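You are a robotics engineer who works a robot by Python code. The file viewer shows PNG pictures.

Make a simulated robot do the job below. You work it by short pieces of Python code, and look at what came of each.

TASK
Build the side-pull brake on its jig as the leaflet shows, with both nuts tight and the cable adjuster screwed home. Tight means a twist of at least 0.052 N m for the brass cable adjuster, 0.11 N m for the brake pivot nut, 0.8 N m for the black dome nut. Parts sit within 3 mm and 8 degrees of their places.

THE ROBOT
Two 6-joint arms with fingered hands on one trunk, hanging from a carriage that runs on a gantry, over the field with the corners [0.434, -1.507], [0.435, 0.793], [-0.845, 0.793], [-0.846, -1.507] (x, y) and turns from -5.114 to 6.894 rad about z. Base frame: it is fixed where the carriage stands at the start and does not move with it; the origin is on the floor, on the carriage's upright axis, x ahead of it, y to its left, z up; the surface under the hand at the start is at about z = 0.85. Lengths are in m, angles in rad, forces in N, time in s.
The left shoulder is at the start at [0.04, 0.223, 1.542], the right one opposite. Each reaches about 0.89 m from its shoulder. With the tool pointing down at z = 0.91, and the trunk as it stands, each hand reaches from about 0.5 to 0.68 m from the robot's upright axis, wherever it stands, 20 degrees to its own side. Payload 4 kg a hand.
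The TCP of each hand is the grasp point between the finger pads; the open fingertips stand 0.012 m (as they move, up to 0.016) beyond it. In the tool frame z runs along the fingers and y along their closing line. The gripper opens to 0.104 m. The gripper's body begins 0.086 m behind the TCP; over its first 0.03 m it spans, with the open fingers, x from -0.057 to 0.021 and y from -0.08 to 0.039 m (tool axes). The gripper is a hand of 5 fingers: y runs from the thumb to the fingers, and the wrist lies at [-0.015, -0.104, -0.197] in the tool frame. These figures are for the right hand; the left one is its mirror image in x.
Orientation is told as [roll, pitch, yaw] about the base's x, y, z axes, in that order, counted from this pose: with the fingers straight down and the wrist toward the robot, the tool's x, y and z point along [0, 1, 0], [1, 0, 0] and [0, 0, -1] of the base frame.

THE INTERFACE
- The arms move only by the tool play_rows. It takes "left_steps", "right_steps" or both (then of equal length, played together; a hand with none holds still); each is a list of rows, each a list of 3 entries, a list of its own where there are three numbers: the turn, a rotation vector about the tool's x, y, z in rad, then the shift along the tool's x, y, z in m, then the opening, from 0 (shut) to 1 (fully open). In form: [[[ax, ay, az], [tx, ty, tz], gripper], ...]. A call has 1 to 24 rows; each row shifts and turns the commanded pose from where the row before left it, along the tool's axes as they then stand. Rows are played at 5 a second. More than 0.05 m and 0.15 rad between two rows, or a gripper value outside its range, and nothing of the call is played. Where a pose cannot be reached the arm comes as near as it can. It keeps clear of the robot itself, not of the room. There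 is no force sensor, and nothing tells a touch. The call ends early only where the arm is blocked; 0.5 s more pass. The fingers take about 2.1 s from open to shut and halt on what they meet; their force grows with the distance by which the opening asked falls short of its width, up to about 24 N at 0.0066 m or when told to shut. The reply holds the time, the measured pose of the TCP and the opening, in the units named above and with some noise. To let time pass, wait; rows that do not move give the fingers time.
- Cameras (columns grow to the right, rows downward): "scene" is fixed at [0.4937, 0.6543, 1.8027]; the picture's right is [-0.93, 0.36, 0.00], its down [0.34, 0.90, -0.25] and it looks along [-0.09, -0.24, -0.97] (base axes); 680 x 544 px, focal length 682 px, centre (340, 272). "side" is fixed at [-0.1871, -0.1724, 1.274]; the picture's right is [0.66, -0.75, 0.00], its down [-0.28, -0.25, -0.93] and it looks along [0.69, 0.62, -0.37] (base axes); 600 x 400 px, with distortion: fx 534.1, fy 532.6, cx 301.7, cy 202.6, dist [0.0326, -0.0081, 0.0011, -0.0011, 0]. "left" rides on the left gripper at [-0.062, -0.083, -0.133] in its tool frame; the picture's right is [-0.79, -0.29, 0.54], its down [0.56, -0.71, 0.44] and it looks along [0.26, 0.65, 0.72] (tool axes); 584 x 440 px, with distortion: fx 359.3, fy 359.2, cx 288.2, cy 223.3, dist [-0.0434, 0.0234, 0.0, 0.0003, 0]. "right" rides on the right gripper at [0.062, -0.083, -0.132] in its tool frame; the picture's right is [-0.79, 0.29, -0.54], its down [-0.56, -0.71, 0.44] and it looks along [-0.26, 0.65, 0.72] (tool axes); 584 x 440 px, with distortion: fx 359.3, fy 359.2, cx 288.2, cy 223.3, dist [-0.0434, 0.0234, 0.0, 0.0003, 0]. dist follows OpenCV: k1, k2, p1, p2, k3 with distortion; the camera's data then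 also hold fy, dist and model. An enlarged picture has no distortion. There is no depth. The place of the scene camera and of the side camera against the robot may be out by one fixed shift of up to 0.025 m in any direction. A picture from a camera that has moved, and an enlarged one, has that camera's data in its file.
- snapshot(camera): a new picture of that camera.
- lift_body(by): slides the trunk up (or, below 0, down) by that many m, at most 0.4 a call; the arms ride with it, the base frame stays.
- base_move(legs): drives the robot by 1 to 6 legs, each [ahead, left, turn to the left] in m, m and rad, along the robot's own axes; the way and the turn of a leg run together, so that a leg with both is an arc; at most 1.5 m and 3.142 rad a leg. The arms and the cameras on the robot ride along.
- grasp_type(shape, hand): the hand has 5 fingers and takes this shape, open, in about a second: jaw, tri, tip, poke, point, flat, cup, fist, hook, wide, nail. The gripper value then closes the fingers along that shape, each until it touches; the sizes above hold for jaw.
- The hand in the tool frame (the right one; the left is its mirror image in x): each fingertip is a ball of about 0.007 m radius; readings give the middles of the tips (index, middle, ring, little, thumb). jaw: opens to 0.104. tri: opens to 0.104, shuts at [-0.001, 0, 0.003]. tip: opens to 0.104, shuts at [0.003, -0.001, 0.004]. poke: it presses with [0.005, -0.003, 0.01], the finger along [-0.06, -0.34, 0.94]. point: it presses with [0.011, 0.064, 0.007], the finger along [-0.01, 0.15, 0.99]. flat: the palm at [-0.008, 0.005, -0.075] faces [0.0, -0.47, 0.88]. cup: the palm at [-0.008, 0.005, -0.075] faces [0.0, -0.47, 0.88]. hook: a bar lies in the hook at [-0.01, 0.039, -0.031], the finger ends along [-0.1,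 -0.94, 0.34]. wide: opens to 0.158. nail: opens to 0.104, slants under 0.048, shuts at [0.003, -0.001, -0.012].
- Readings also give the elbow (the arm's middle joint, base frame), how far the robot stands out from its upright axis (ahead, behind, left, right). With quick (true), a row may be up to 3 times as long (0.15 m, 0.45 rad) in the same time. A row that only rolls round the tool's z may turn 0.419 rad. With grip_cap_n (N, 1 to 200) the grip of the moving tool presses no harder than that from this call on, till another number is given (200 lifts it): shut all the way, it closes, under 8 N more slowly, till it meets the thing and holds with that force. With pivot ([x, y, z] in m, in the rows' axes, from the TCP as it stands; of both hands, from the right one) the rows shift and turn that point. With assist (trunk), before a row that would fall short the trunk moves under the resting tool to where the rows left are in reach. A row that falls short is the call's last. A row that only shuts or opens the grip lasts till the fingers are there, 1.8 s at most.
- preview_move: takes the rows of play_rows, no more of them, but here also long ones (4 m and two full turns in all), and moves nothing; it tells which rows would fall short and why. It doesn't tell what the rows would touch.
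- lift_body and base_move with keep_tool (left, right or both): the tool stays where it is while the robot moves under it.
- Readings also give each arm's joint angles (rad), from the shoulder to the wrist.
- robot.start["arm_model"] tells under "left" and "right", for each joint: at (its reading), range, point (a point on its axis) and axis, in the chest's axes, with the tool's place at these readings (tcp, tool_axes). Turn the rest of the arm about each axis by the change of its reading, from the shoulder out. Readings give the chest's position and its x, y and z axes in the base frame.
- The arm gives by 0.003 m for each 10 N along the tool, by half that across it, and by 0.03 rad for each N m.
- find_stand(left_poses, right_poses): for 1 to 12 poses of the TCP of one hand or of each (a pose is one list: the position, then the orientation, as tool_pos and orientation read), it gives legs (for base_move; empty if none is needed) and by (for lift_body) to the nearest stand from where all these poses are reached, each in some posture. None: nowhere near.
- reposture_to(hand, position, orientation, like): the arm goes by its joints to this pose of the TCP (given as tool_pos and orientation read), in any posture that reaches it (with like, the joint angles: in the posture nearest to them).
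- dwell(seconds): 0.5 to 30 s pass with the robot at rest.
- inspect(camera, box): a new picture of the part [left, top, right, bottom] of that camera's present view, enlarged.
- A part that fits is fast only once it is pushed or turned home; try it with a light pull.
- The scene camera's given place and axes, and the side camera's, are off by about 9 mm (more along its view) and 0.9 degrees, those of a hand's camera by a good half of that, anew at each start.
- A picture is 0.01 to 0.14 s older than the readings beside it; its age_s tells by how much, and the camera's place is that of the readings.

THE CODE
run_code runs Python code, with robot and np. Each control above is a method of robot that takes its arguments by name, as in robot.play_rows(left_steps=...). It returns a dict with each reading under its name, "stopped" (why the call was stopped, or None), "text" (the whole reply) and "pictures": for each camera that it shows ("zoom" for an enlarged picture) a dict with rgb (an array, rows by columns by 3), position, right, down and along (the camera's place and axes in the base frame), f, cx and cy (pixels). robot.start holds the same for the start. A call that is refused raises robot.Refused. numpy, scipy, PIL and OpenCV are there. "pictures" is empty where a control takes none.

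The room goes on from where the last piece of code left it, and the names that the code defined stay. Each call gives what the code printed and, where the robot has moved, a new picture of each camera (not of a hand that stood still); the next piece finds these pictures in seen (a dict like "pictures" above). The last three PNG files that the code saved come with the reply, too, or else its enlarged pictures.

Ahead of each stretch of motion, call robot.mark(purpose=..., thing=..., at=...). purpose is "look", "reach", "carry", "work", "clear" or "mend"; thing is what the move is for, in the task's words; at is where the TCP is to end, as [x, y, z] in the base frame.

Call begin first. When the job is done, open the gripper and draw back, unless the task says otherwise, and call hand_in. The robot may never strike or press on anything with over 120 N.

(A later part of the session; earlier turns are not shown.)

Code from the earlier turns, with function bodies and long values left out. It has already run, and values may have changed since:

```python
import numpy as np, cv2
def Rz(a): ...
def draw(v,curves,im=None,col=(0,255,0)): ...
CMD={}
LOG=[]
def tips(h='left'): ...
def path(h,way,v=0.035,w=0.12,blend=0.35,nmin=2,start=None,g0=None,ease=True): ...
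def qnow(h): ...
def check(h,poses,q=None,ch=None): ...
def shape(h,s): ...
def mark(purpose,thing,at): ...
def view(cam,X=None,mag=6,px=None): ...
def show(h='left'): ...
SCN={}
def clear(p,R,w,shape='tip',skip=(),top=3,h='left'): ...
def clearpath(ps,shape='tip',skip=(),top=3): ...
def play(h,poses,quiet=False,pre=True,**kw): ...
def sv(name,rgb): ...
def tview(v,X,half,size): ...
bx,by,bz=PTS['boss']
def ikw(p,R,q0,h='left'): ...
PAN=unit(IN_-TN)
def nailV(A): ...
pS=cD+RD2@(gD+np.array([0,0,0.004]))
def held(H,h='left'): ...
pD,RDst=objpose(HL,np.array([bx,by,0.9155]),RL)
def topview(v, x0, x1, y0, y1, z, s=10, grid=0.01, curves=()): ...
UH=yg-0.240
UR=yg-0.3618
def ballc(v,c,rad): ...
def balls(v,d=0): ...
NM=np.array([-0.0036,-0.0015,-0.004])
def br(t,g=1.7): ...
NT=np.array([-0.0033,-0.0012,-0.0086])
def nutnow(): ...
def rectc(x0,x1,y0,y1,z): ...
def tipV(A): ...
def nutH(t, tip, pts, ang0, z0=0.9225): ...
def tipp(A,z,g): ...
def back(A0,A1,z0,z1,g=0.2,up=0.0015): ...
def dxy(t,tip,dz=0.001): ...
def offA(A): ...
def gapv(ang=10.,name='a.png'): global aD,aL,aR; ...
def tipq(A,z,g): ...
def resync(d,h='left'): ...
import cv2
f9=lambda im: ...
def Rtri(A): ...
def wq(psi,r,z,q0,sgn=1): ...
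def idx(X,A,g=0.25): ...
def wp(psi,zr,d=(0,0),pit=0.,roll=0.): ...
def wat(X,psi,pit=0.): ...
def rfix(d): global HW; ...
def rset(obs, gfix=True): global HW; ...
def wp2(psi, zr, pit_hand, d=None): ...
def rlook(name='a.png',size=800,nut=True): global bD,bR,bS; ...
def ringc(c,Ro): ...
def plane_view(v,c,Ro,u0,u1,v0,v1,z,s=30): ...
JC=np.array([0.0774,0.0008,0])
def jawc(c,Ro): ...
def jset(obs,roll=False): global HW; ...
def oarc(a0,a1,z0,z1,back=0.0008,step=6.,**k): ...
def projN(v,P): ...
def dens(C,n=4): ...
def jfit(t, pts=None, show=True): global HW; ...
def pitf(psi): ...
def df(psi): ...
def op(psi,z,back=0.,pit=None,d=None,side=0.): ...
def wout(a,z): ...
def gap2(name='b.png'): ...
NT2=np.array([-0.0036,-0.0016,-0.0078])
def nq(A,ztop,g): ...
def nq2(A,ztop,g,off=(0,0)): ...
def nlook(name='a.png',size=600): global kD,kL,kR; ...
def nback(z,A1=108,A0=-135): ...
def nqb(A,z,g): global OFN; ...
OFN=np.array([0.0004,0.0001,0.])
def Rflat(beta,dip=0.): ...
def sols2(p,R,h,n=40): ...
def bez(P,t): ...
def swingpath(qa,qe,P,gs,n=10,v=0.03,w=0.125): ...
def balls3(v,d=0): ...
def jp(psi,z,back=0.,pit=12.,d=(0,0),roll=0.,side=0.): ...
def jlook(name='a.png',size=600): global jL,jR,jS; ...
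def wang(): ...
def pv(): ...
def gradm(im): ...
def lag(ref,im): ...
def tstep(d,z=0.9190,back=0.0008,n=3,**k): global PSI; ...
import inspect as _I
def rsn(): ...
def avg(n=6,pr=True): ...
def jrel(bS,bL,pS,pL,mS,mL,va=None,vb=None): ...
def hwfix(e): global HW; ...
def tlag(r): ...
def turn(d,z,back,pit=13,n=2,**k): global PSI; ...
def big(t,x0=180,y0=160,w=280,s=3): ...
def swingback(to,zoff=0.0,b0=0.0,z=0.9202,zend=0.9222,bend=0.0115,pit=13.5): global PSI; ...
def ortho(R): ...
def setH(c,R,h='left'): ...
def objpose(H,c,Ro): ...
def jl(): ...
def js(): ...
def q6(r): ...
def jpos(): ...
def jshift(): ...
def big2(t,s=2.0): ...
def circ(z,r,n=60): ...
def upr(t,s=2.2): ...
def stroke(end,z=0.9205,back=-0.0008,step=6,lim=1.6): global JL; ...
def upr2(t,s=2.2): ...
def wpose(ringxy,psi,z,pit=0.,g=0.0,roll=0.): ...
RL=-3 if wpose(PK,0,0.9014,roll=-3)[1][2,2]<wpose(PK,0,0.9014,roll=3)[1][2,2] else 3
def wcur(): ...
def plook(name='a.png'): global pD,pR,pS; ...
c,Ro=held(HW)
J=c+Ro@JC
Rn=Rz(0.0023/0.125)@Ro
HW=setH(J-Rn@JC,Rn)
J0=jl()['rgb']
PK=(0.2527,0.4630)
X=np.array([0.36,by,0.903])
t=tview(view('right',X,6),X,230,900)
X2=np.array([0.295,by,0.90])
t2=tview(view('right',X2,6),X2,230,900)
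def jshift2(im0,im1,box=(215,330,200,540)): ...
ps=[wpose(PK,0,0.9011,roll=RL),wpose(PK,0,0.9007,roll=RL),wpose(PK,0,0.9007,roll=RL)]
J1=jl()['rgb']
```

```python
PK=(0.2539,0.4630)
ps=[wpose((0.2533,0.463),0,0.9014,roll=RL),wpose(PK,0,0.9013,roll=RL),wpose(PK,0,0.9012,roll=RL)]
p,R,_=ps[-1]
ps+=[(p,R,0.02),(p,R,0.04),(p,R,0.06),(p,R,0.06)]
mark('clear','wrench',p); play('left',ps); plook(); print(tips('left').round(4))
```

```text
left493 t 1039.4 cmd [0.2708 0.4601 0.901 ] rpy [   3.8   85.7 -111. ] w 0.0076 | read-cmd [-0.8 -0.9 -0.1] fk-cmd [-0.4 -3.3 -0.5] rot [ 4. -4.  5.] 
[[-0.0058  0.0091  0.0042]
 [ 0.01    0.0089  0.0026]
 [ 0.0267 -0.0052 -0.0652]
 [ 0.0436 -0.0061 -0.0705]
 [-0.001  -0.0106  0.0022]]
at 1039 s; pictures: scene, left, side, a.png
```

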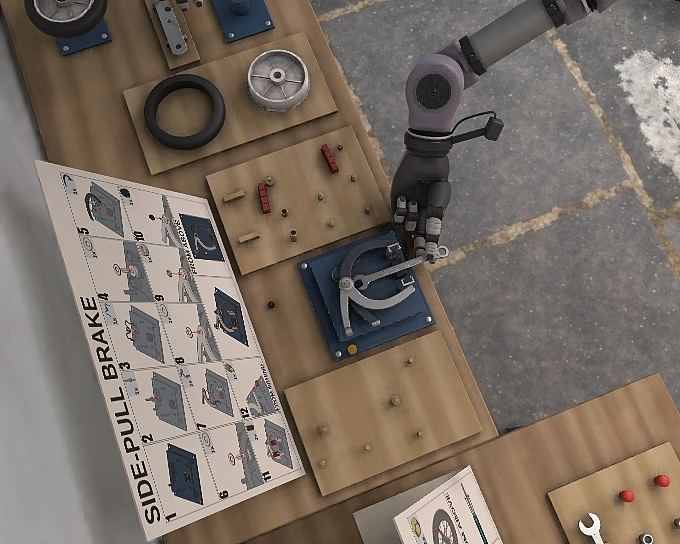

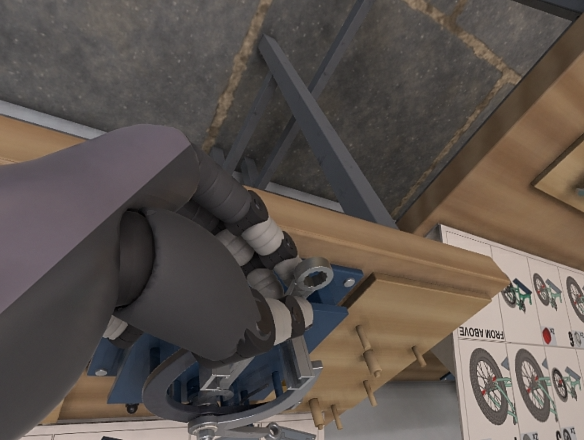

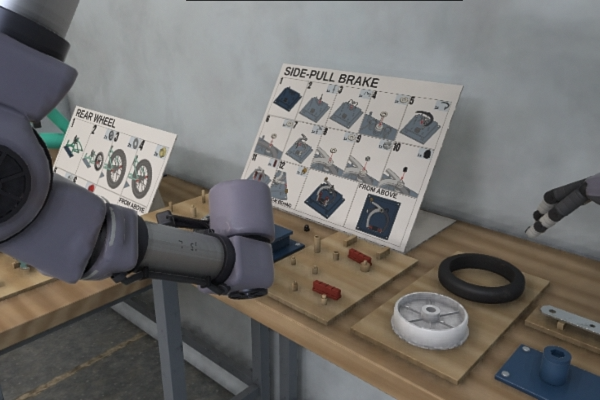

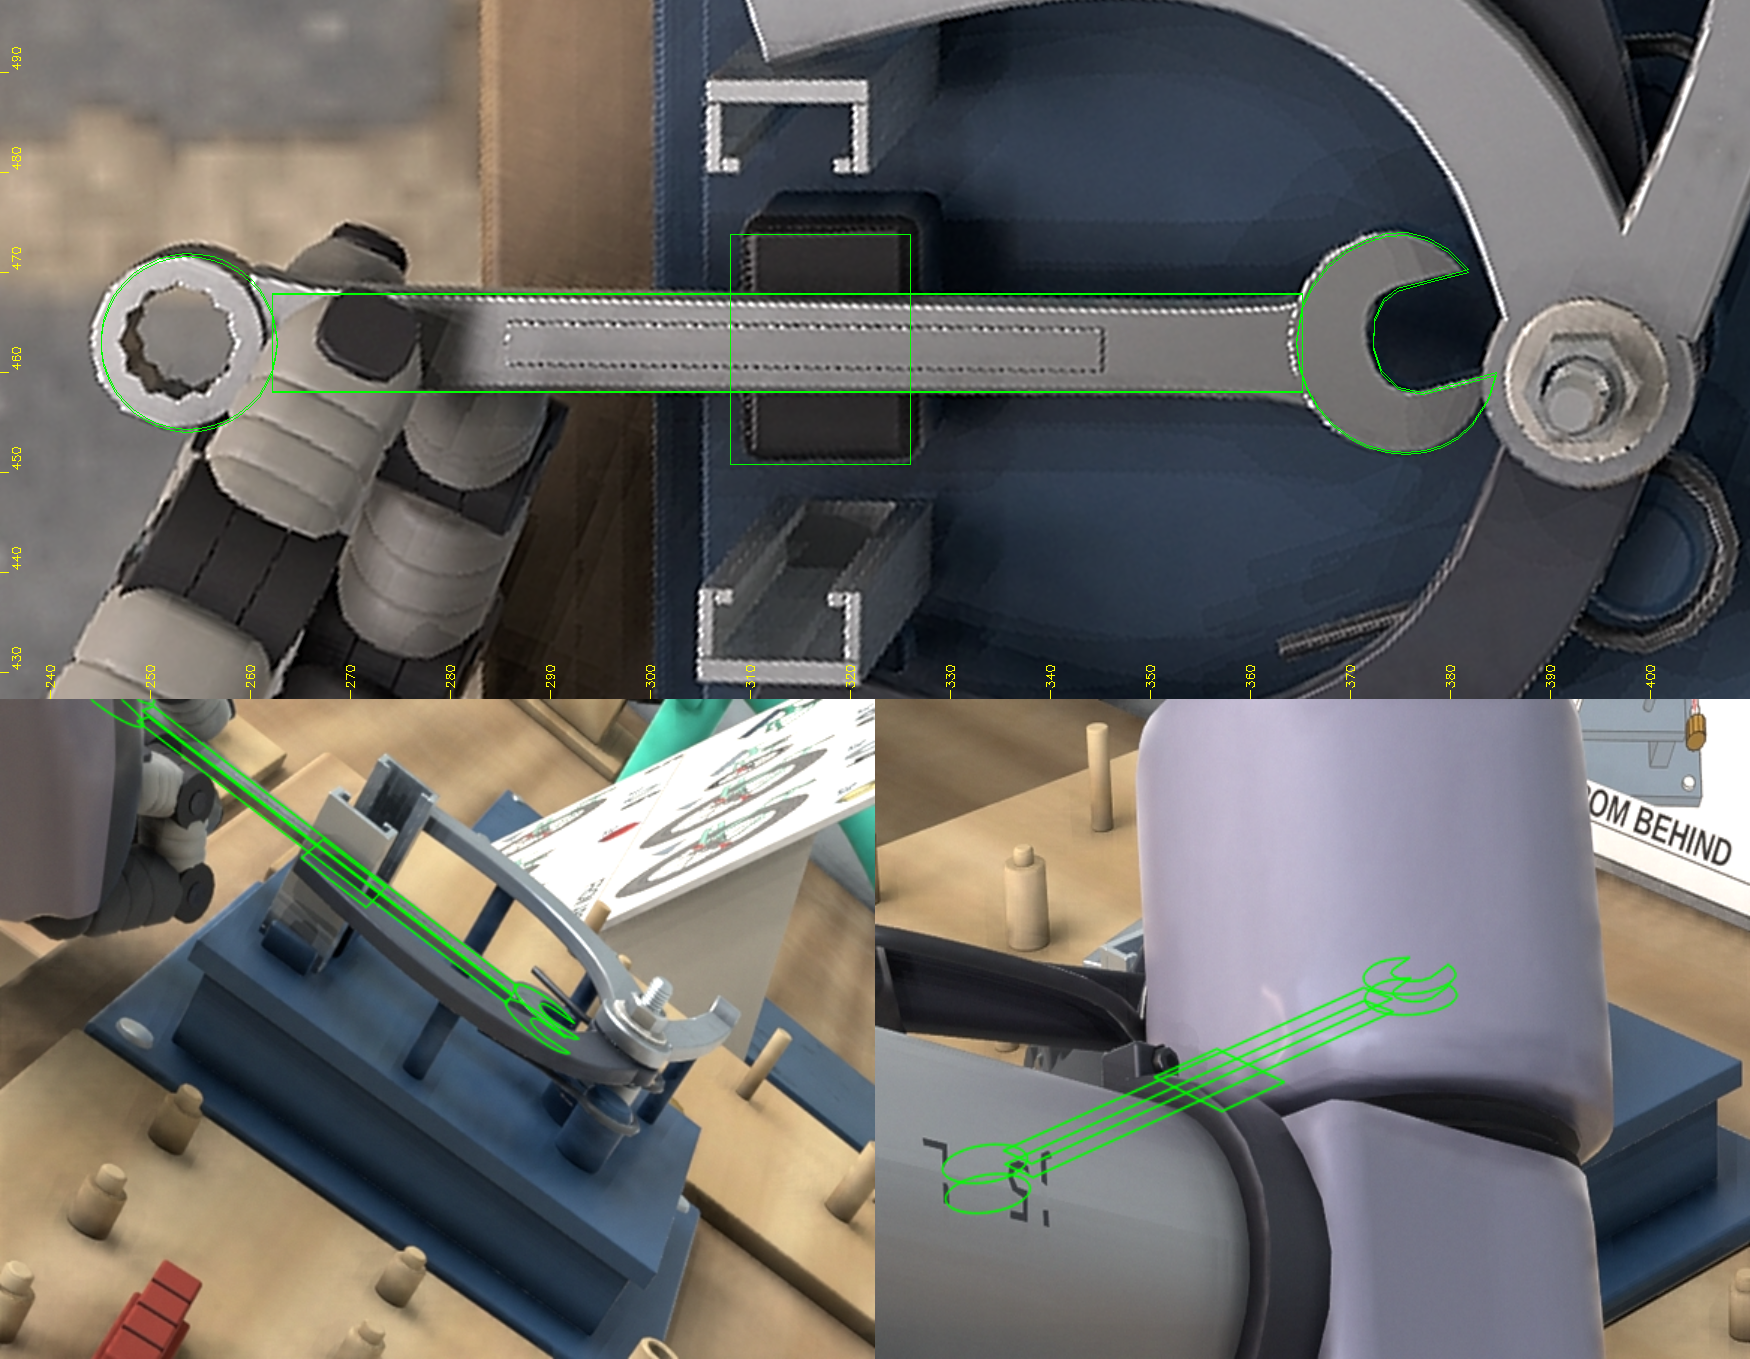

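```python
WPK=held(HW); HWPK=(HW[0].copy(),HW[1].copy()); pPK=(CMD['left'][0].copy(),CMD['left'][1].copy())
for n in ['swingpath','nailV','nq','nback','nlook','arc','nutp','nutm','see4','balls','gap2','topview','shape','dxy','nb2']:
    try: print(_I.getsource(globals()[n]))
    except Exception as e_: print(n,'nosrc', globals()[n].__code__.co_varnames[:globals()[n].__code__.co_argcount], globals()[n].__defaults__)
print(OFN,NT,NM,SCN['dome'],SCN['wrench'],SCN['ring'])
```

```text
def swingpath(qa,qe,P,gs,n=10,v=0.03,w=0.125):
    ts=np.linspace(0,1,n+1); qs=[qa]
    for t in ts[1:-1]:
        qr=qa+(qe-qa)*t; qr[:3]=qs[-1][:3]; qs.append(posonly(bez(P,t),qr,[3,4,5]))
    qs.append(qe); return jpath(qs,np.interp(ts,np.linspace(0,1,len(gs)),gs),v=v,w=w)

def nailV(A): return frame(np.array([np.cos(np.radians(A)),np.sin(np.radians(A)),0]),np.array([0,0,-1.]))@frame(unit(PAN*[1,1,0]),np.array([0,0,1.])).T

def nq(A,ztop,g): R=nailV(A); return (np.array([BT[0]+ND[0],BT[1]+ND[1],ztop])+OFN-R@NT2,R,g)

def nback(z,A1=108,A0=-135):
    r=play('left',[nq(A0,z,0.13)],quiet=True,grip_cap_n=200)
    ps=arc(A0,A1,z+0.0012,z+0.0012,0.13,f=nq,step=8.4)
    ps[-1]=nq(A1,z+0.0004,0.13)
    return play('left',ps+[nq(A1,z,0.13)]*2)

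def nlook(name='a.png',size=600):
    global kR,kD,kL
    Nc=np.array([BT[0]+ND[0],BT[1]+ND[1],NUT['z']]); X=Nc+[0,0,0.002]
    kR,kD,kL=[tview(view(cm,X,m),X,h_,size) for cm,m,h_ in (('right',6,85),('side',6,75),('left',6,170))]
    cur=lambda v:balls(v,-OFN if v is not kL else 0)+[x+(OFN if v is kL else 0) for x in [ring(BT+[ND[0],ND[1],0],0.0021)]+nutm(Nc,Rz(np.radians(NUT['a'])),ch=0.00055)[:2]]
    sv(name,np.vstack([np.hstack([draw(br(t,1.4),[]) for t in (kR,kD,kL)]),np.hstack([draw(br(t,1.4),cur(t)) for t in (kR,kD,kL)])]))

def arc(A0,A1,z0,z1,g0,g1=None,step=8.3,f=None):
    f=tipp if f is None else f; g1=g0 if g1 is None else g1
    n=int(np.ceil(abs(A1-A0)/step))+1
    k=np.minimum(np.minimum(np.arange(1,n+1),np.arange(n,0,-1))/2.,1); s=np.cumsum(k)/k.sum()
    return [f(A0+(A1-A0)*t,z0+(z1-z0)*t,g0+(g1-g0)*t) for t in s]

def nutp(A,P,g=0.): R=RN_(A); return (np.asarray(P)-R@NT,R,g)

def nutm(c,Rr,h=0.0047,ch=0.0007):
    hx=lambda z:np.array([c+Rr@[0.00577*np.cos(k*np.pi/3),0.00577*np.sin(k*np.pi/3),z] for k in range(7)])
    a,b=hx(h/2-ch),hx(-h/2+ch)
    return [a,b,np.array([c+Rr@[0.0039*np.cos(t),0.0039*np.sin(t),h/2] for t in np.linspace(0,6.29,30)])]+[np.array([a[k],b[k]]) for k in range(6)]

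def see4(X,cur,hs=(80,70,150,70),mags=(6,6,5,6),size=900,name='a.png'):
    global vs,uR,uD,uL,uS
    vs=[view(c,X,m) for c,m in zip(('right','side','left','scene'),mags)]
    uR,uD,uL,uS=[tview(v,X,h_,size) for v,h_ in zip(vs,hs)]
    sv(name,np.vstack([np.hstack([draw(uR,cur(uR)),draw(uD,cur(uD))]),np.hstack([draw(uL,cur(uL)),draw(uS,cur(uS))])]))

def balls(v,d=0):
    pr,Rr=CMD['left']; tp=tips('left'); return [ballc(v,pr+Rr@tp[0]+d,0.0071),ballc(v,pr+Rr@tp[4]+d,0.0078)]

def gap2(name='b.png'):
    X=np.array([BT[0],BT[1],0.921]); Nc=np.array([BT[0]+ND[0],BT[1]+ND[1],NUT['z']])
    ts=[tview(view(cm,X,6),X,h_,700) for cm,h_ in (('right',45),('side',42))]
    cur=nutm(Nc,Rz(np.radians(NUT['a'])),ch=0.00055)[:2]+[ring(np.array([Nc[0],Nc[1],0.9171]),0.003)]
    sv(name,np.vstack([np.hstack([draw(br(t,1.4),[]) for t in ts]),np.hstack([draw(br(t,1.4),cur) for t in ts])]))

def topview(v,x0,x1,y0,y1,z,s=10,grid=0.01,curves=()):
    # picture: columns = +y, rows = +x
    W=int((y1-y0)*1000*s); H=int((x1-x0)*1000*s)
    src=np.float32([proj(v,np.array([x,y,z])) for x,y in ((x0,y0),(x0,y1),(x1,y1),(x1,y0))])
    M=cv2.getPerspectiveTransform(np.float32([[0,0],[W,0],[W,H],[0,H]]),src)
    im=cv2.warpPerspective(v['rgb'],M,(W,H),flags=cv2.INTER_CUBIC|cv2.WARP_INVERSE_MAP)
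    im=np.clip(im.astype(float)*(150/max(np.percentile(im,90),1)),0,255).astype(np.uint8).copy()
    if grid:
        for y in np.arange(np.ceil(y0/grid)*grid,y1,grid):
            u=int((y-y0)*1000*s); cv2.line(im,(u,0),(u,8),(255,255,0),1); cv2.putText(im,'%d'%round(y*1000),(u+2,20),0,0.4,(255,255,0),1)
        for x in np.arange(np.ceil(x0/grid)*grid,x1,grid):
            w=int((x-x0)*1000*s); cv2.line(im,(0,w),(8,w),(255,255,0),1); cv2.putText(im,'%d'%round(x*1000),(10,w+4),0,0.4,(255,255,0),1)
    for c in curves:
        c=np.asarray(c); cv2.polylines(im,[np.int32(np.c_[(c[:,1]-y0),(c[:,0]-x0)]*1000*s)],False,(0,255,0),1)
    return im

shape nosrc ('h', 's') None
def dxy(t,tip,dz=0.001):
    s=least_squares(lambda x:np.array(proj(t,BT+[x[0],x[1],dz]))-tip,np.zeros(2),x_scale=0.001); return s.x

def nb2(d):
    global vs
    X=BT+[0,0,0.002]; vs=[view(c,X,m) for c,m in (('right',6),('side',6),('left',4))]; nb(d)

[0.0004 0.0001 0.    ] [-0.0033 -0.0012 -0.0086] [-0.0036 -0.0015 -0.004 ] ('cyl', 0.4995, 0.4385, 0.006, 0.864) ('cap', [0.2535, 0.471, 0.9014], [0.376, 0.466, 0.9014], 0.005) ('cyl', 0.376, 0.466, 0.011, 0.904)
at 1039 s; pictures: none, as the robot has not moved
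```

```python
XD=np.array([0.4995,0.4385,0.857])
dS,dD,dR=[tview(view(cm,XD,6),XD,h_,600) for cm,h_ in (('scene',50),('side',45),('right',55))]
sv('a.png',np.hstack([draw(br(t,2.2),[]) for t in (dS,dD,dR)]))
sv('b.png',topview(view('scene',XD,6),0.485,0.515,0.423,0.453,0.856,25))
```

```text
at 1039 s; pictures: a.png, b.png
```

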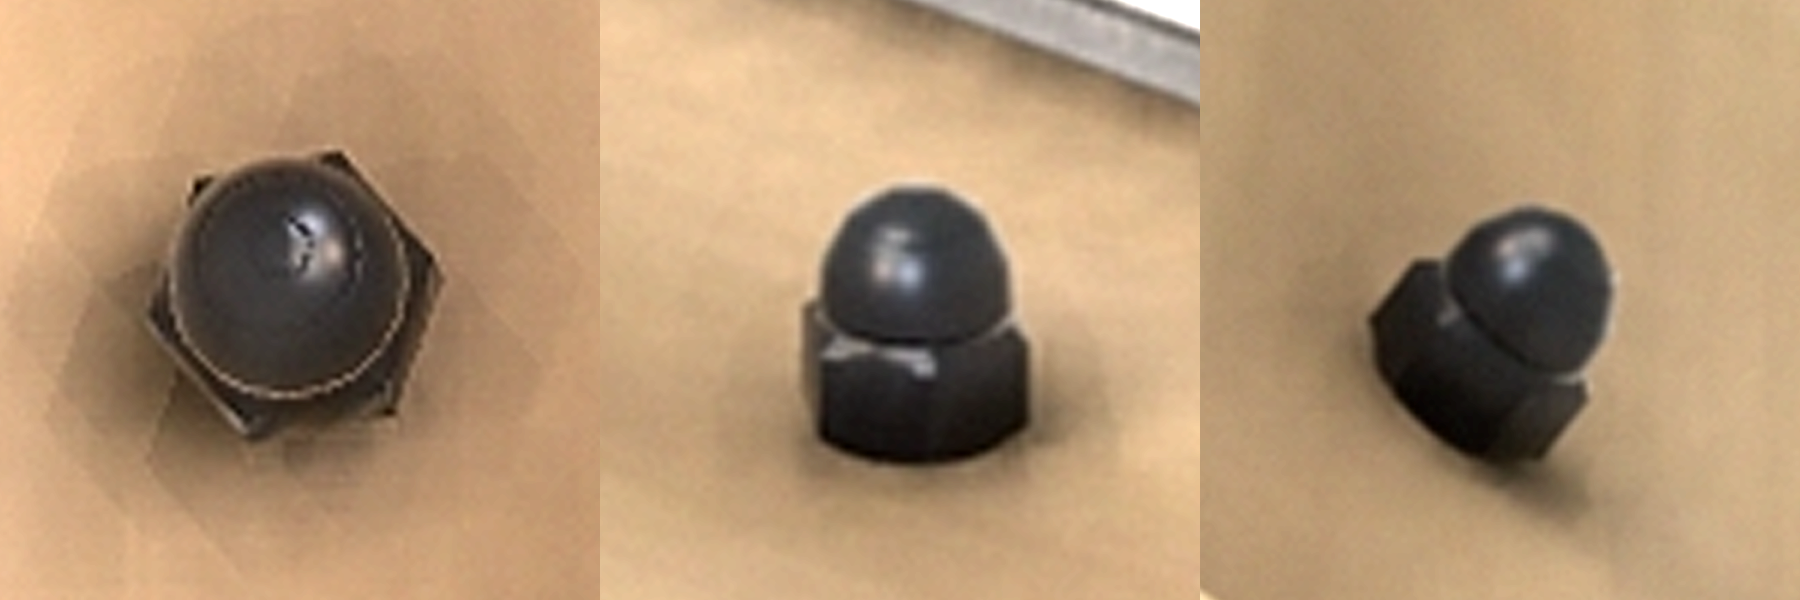

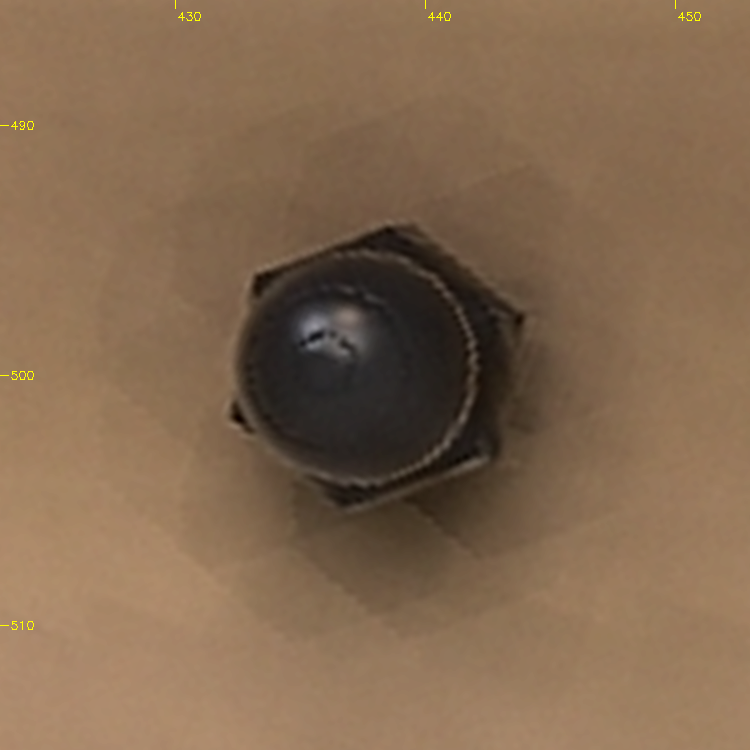

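```python
seenw=set()
for r_ in LOG:
    if r_.get('left_shape')=='nail':
        w=round(r_['left_width']*1000)
        if w in seenw: continue
        seenw.add(w); t=np.array(r_['left_fingertips'])
        print(r_['time_s'],r_['left_width'],t[0],t[4],'centre gap',round(np.linalg.norm(t[0]-t[4])*1e3,1))
print(PAN,NT2,NM)
print([ (r_['time_s'],r_['left_width']) for r_ in LOG if r_.get('left_shape')=='nail'][-45:])
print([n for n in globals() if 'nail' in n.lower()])
```

```text
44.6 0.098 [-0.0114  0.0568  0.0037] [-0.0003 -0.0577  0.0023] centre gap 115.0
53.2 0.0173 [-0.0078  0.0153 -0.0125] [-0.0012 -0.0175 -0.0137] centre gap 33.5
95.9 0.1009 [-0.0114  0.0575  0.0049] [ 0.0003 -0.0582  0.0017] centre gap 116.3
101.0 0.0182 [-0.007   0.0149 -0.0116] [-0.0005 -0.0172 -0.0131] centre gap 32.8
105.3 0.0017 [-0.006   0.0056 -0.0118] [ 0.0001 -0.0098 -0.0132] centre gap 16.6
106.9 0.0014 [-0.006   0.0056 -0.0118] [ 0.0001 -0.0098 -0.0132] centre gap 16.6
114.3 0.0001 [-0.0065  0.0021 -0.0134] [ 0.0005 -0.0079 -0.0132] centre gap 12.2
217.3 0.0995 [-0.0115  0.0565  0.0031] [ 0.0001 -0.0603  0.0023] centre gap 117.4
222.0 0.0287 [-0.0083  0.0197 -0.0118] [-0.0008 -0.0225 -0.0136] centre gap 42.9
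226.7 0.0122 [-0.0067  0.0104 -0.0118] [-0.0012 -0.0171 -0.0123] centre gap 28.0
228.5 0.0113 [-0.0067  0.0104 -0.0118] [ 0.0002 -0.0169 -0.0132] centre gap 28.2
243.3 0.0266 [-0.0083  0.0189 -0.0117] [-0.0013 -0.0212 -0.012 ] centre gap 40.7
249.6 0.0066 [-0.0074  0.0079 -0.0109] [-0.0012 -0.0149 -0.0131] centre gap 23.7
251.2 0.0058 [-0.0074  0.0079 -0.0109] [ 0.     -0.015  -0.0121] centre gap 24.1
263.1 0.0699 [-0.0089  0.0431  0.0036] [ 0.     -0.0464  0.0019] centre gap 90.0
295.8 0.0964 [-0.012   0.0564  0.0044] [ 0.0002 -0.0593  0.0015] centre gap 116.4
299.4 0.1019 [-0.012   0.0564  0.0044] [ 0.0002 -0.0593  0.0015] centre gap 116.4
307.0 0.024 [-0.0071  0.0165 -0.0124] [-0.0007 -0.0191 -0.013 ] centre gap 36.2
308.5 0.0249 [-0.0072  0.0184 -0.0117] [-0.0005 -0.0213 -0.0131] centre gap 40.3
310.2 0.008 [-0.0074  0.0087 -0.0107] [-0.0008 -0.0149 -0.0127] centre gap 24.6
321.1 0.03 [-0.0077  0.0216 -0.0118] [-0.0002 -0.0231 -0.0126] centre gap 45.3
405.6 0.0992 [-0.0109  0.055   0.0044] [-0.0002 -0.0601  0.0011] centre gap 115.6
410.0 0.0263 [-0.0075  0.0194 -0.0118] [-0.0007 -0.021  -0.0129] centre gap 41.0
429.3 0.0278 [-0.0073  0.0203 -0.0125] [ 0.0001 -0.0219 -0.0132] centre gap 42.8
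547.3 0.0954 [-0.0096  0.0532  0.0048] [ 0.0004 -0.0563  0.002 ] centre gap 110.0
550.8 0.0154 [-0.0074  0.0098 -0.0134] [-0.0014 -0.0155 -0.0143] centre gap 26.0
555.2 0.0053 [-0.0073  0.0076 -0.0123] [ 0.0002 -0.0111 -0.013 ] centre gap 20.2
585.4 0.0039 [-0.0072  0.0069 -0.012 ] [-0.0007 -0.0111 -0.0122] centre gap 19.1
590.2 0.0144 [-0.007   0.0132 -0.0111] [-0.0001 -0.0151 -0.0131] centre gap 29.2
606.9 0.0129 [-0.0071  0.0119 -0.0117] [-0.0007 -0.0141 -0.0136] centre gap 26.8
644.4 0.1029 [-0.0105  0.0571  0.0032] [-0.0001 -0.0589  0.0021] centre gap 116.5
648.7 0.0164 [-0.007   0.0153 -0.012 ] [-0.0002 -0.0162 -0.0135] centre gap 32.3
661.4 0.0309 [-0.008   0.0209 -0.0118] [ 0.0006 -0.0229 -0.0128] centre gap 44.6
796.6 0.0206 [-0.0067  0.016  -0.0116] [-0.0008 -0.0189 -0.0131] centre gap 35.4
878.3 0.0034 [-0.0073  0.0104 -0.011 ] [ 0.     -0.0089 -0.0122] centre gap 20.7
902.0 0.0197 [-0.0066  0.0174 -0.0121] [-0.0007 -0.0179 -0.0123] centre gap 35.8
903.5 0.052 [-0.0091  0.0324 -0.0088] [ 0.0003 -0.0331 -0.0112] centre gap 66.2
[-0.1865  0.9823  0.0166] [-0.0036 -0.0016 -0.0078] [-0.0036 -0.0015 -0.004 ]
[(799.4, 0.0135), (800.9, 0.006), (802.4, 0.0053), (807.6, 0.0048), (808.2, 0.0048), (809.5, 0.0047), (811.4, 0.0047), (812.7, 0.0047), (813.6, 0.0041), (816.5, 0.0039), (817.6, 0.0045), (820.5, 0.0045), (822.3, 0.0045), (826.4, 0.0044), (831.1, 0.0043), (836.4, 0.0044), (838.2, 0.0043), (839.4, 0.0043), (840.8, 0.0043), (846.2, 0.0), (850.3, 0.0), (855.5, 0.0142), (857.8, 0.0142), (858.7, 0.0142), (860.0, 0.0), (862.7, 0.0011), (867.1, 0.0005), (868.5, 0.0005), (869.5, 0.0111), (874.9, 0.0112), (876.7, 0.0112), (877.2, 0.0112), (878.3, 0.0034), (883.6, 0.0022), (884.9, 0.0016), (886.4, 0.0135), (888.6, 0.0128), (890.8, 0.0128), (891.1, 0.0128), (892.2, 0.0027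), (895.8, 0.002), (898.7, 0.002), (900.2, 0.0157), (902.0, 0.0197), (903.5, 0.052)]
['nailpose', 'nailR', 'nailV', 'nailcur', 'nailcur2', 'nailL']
at 1039 s; pictures: none, as the robot has not moved
```

```python
c,Ro=WPK; SCN['wrench']=('cap',list(c+Ro@[UR,0,0]),list(c+Ro@[UH,0,0]),0.005); SCN['ring']=('cyl',float((c+Ro@[UH,0,0])[0]),float((c+Ro@[UH,0,0])[1]),0.011,0.904)
# fit the dome nut
def domem(c,a=0.,Rr=None,hh=0.0053,ht=0.0117,rd=0.0047):
    Rr=Rz(np.radians(a)) if Rr is None else Rr
    hx=lambda z:np.array([c+Rr@[0.00577*np.cos(k*np.pi/3),0.00577*np.sin(k*np.pi/3),z] for k in range(7)])
    a_,b_=hx(0.0005),hx(hh-0.0005); return [a_,b_]+[np.array([a_[k],b_[k]]) for k in range(6)],c+Rr@[0,0,ht-rd],rd
def domec(v,c,a=0.,Rr=None,**k):
    L,s,rd=domem(c,a,Rr,**k); return L+[ballc(v,s,rd)]
DN=np.array([0.4997,0.4385,0.851])
sv('a.png',np.hstack([draw(br(t,2.2),domec(t,DN,-12)) for t in (dS,dD,dR)]))
NB=np.array([-0.0037,-0.0015,-0.0122])   # middle between the two balls, nail shape
def dp(A,P,g): R=nailV(A); return (np.asarray(P)-R@NB,R,g)
for A in range(-135,116,15):
    p,R,_=dp(A,DN+[0,0,0.0082],0); s=sols2(p,R,'left')
    print(A,clear(p,R,0.018,'nail',skip=('dome','table'))[:2],len(s),[np.round(q,2) for q in s][:2])
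```

```text
-135 [(2.7, 'wrist', 'leaflet'), (5.3, 'thumb', 'leaflet')] 0 []
-120 [(8.8, 'little', 'leaflet'), (12.4, 'thumb', 'leaflet')] 2 [array([ 0.71,  0.38,  0.38,  0.77, -1.62, -2.4 ]), array([ 0.77,  0.38,  0.29,  0.75, -1.59, -2.44])]
-105 [(3.6, 'little', 'leaflet'), (13.7, 'ring', 'leaflet')] 2 [array([ 0.5 ,  0.44,  0.75,  0.98, -1.6 , -2.06]), array([ 0.61,  0.54,  0.21, -2.15,  1.45,  0.66])]
-90 [(-1.3, 'little', 'leaflet'), (7.0, 'ring', 'leaflet')] 2 [array([ 0.36,  0.49,  0.95,  1.11, -1.48, -1.78]), array([ 0.43,  0.56,  0.47, -1.95,  1.38,  0.94])]
-75 [(-3.1, 'little', 'leaflet'), (2.6, 'ring', 'leaflet')] 2 [array([ 0.22,  0.52,  1.13,  1.17, -1.31, -1.5 ]), array([ 0.28,  0.58,  0.66, -1.82,  1.24,  1.21])]
-60 [(-1.6, 'little', 'leaflet'), (0.7, 'ring', 'leaflet')] 2 [array([ 0.11,  0.54,  1.27,  1.15, -1.13, -1.22]), array([ 0.16,  0.59,  0.82, -1.74,  1.06,  1.47])]
-45 [(1.5, 'ring', 'leaflet'), (3.1, 'little', 'leaflet')] 2 [array([ 0.01,  0.53,  1.39,  1.04, -0.96, -0.91]), array([ 0.05,  0.6 ,  0.96, -1.75,  0.87,  1.75])]
-30 [(-0.3, 'index', 'leaflet'), (4.9, 'ring', 'leaflet')] 2 [array([-0.06,  0.49,  1.47,  0.82, -0.84, -0.55]), array([-0.03,  0.61,  1.09, -1.86,  0.7 ,  2.11])]
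-15 [(-3.7, 'index', 'leaflet'), (7.0, 'middle', 'leaflet')] 2 [array([-0.11,  0.43,  1.51,  0.54, -0.77, -0.17]), array([-0.09,  0.62,  1.2 , -2.12,  0.6 ,  2.59])]
0 [(-4.6, 'index', 'leaflet'), (10.6, 'thumb', 'base')] 1 [array([-0.12,  0.36,  1.51,  0.23, -0.76,  0.21])]
15 [(-2.8, 'index', 'leaflet'), (12.6, 'thumb', 'base')] 2 [array([-0.11,  0.29,  1.49, -0.05, -0.8 ,  0.57]), array([-0.11,  0.59,  1.43, -2.85,  0.76, -2.63])]
30 [(1.4, 'index', 'leaflet'), (16.8, 'thumb', 'base')] 1 [array([-0.08,  0.22,  1.45, -0.27, -0.9 ,  0.88])]
45 [(7.7, 'index', 'leaflet'), (17.2, 'thumb', 'trayA')] 1 [array([-0.04,  0.17,  1.4 , -0.42, -1.02,  1.15])]
60 [(12.5, 'thumb', 'trayA'), (13.1, 'index', 'leaflet')] 1 [array([ 0.03,  0.13,  1.33, -0.52, -1.17,  1.39])]
75 [(10.1, 'thumb', 'trayA'), (19.6, 'index', 'leaflet')] 2 [array([ 0.1 ,  0.1 ,  1.24, -0.56, -1.31,  1.61]), array([ 0.09,  0.36,  1.43,  2.85,  1.45, -1.66])]
90 [(1.7, 'cam', 'leaflet'), (9.9, 'thumb', 'trayA')] 2 [array([ 0.17,  0.33,  1.33,  2.82,  1.58, -1.47]), array([ 0.19,  0.08,  1.14, -0.56, -1.45,  1.82])]
105 [(-13.4, 'cam', 'leaflet'), (12.1, 'thumb', 'trayA')] 2 [array([ 0.28,  0.08,  1.02, -0.51, -1.58,  2.03]), array([ 0.26,  0.31,  1.21,  2.83,  1.69, -1.26])]
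at 1039 s; pictures: a.png
```

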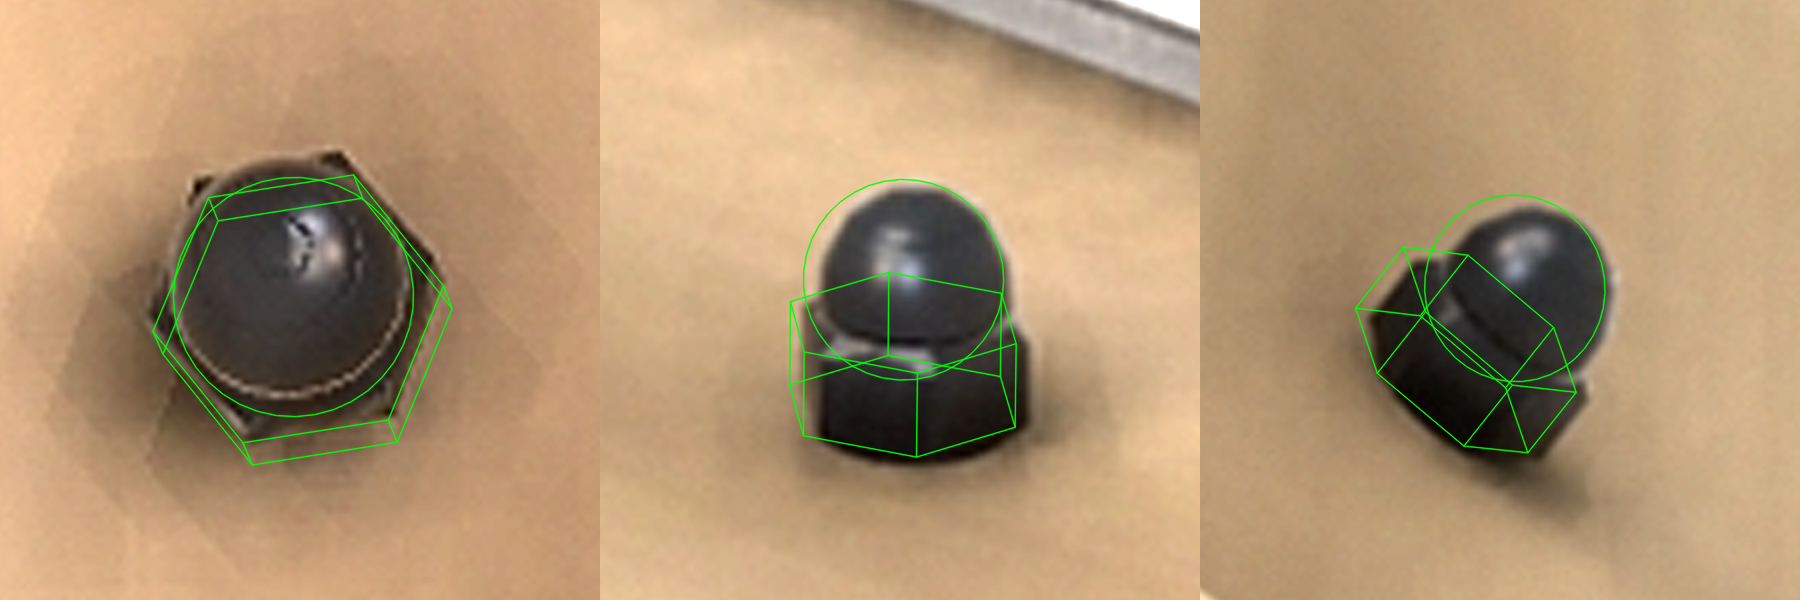

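```python
DN=np.array([0.5000,0.4378,0.851]); AD=76
p0,R0_f=CMD['left']; zt=R0_f[:,2]
ps1=[(p0,R0_f,0.13),(p0-0.006*zt,R0_f,0.15),(p0-0.016*zt,R0_f,0.16),(p0-0.028*zt+[0,0,0.003],R0_f,0.18),(p0-0.040*zt+[0,0,0.012],R0_f,0.22)]
qa=qnow('left')
for p,R,g in ps1: qa=ikw(p,R,qa,'left')
pe=np.array([0.470,0.440,0.93]); Re=nailV(AD); qe=ikw(pe,Re,np.array([0.1,0.1,1.24,-0.56,-1.31,1.61]),'left'); print(qa,qe)
ps2=swingpath(qa,qe,[ps1[-1][0],np.array([0.24,0.41,0.99]),np.array([0.40,0.43,1.03]),pe],[0.22,0.5,0.8,0.95])
ps=ps1+ps2+[(pe,Re,0.95)]
print(len(ps),clearpath(ps[:5],'tri',skip=('wrench',)),clearpath(ps[4:],'tri'),check('left',ps) is not None, clear(pe,Re,0.104,'nail'))
print(np.array([p for p,_,_ in ps2[::3]]).round(3))
```

```text
[-0.7187 -0.0689  1.7912 -1.0672 -0.902  -1.4532] [ 0.0094  0.1297  1.6208 -0.514  -1.5753  1.4784]
Traceback (most recent call last):
  File "code581", line 8, in <module>
    ps=ps1+ps2+[(pe,Re,0.95)]
       ~~~^~~~
TypeError: can only concatenate list (not "tuple") to list
at 1039 s; pictures: none, as the robot has not moved
```

```python
print([type(x) for x in ps2],[len(x) for x in ps2]); ps2=ps2[0]
ps=ps1+ps2+[(pe,Re,0.95)]
print(len(ps),clearpath(ps[:5],'tri',skip=('wrench',)),clearpath(ps[4:],'tri'),check('left',ps) is not None, clear(pe,Re,0.104,'nail'))
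print(np.array([np.r_[p,g] for p,_,g in ps2[::3]]).round(3))
```

```text
[<class 'list'>, <class 'numpy.ndarray'>] [29, 29]
35 [(9.2, 'middle', 'table', 0), (11.4, 'middle', 'deck', 0), (12.8, 'ring', 'base', 0)] [(21.0, 'index', 'hD', 10), (21.3, 'middle', 'hD', 8), (21.9, 'index', 'wrench', 0)] True [(55.8, 'thumb', 'tubeT'), (56.9, 'little', 'bolt'), (57.9, 'index', 'eye')]
[[0.254 0.423 0.919 0.232]
 [0.255 0.421 0.937 0.304]
 [0.263 0.42  0.954 0.379]
 [0.278 0.419 0.969 0.458]
 [0.3   0.421 0.981 0.546]
 [0.329 0.423 0.988 0.646]
 [0.364 0.426 0.99  0.751]
 [0.4   0.431 0.982 0.832]
 [0.435 0.435 0.964 0.886]
 [0.466 0.439 0.936 0.941]]
at 1039 s; pictures: none, as the robot has not moved
```

```python
mark('clear','wrench',ps1[-1][0]); play('left',ps1[:4],True)
mark('reach','black dome nut',pe); play('left',ps[4:]); shape('left','nail'); show('left')
vW=view('scene',np.array([0.32,by,0.902]),4); c,Ro=WPK
sv('a.png',np.ascontiguousarray(np.rot90(topview(vW,0.235,0.41,by-0.035,by+0.035,0.903,10,curves=jawc(c,Ro)))))
```

```text
left496 t 1047.9 cmd [0.47 0.44 0.93] rpy [-0.1  0.  87.1] w 0.0975 | read-cmd [ 0.3  0.9 -0.4] fk-cmd [ 0.  -1.6 -0.6] rot [-0. -1.  6.] 
left497 t 1048.8 cmd [0.47 0.44 0.93] rpy [-0.1  0.  87. ] w 0.0954 | read-cmd [ 0.3  0.9 -0.3] fk-cmd [ 0.2 -1.3 -0.2] rot [-0. -1.  4.]
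at 1050 s; pictures: scene, left, side, a.png
```

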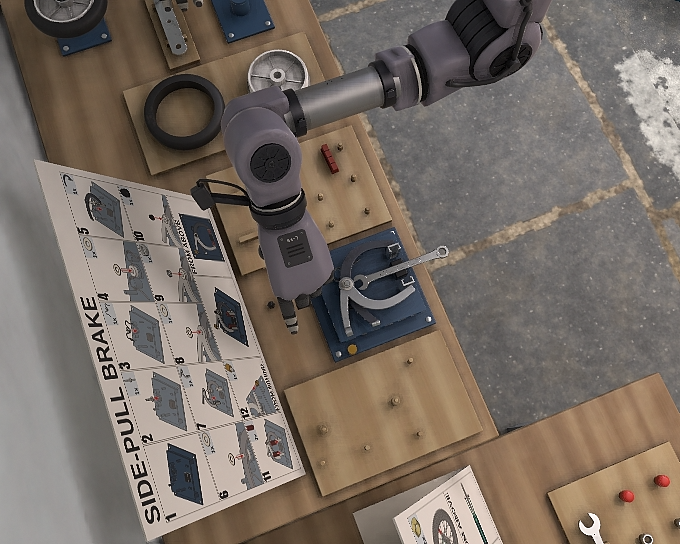

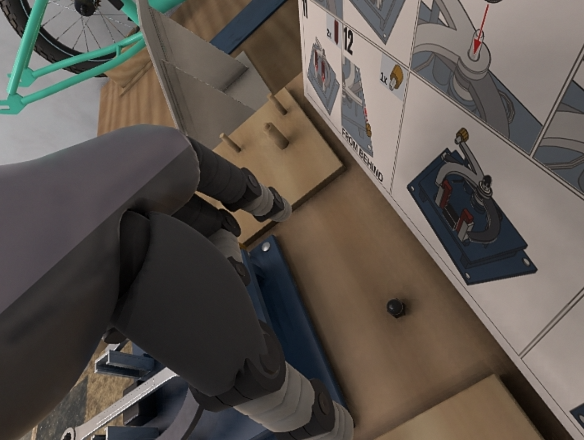

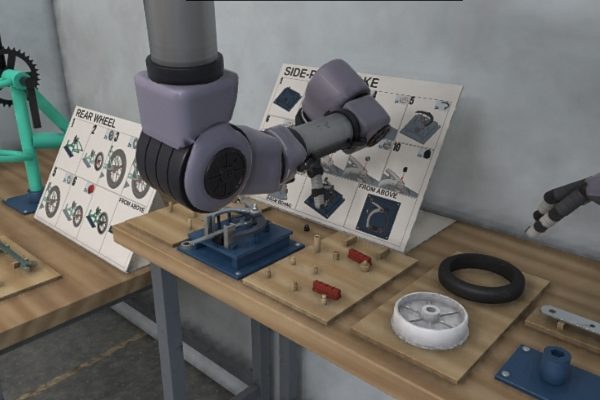

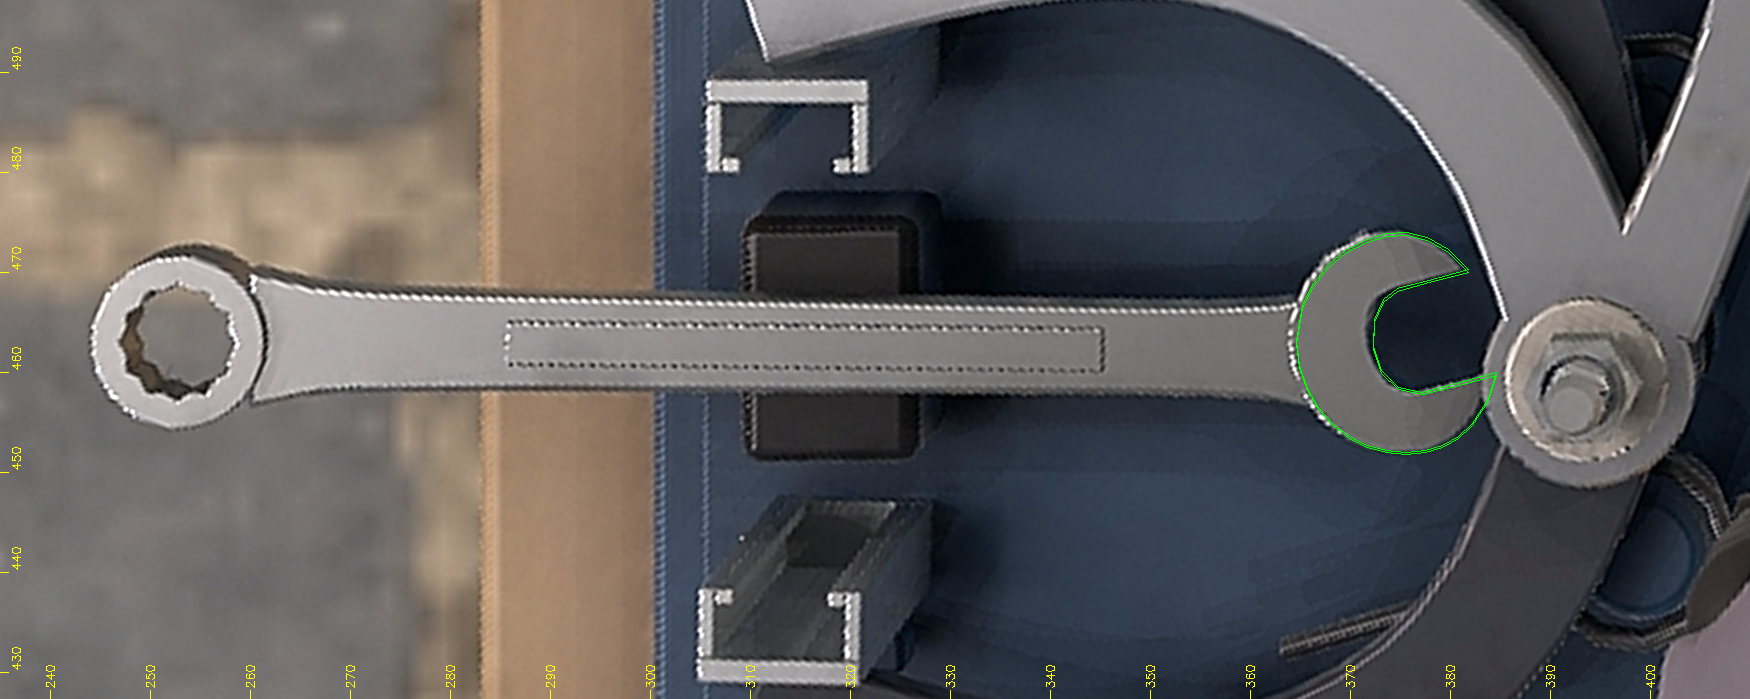

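```python
way=[dp(AD,DN+[-0.010,0.0005,0.050],0.45),dp(AD,DN+[0,0,0.027],0.19),dp(AD,DN+[0,0,0.0125],0.17)]
ps=path('left',way,v=0.012,w=0.1); ps+=[ps[-1]]*2
print(len(ps),clearpath(ps,'nail',skip=('dome',)))
mark('reach','black dome nut',ps[-1][0]); play('left',ps); print(tips('left')[[0,4]])
def dlook(c,a=-12,Rr=None,name='a.png',size=600,dz=0.006):
    global kR,kD,kL
    X=c+[0,0,dz]
    kR,kD,kL=[tview(view(cm,X,m),X,h_,size) for cm,m,h_ in (('right',6,95),('side',6,75),('left',6,190))]
    cur=lambda v:balls(v)+domec(v,c,a,Rr)
    sv(name,np.vstack([np.hstack([draw(br(t,1.8),[]) for t in (kR,kD,kL)]),np.hstack([draw(br(t,1.8),cur(t)) for t in (kR,kD,kL)])]))
dlook(DN)
```

```text
14 [(4.3, 'thumb', 'table', 11), (5.5, 'index', 'table', 11), (11.5, 'thumb', 'trayA', 11)]
left498 t 1054.5 cmd [0.4964 0.4395 0.8513] rpy [-0.1  0.  87. ] w 0.0168 | read-cmd [-0.4  1.1  0.3] fk-cmd [-0.2 -1.2 -0.1] rot [-0. -1.  4.] 
[[-0.0068  0.0137 -0.0117]
 [-0.0007 -0.0165 -0.0129]]
at 1054 s; pictures: scene, left, side, a.png
```

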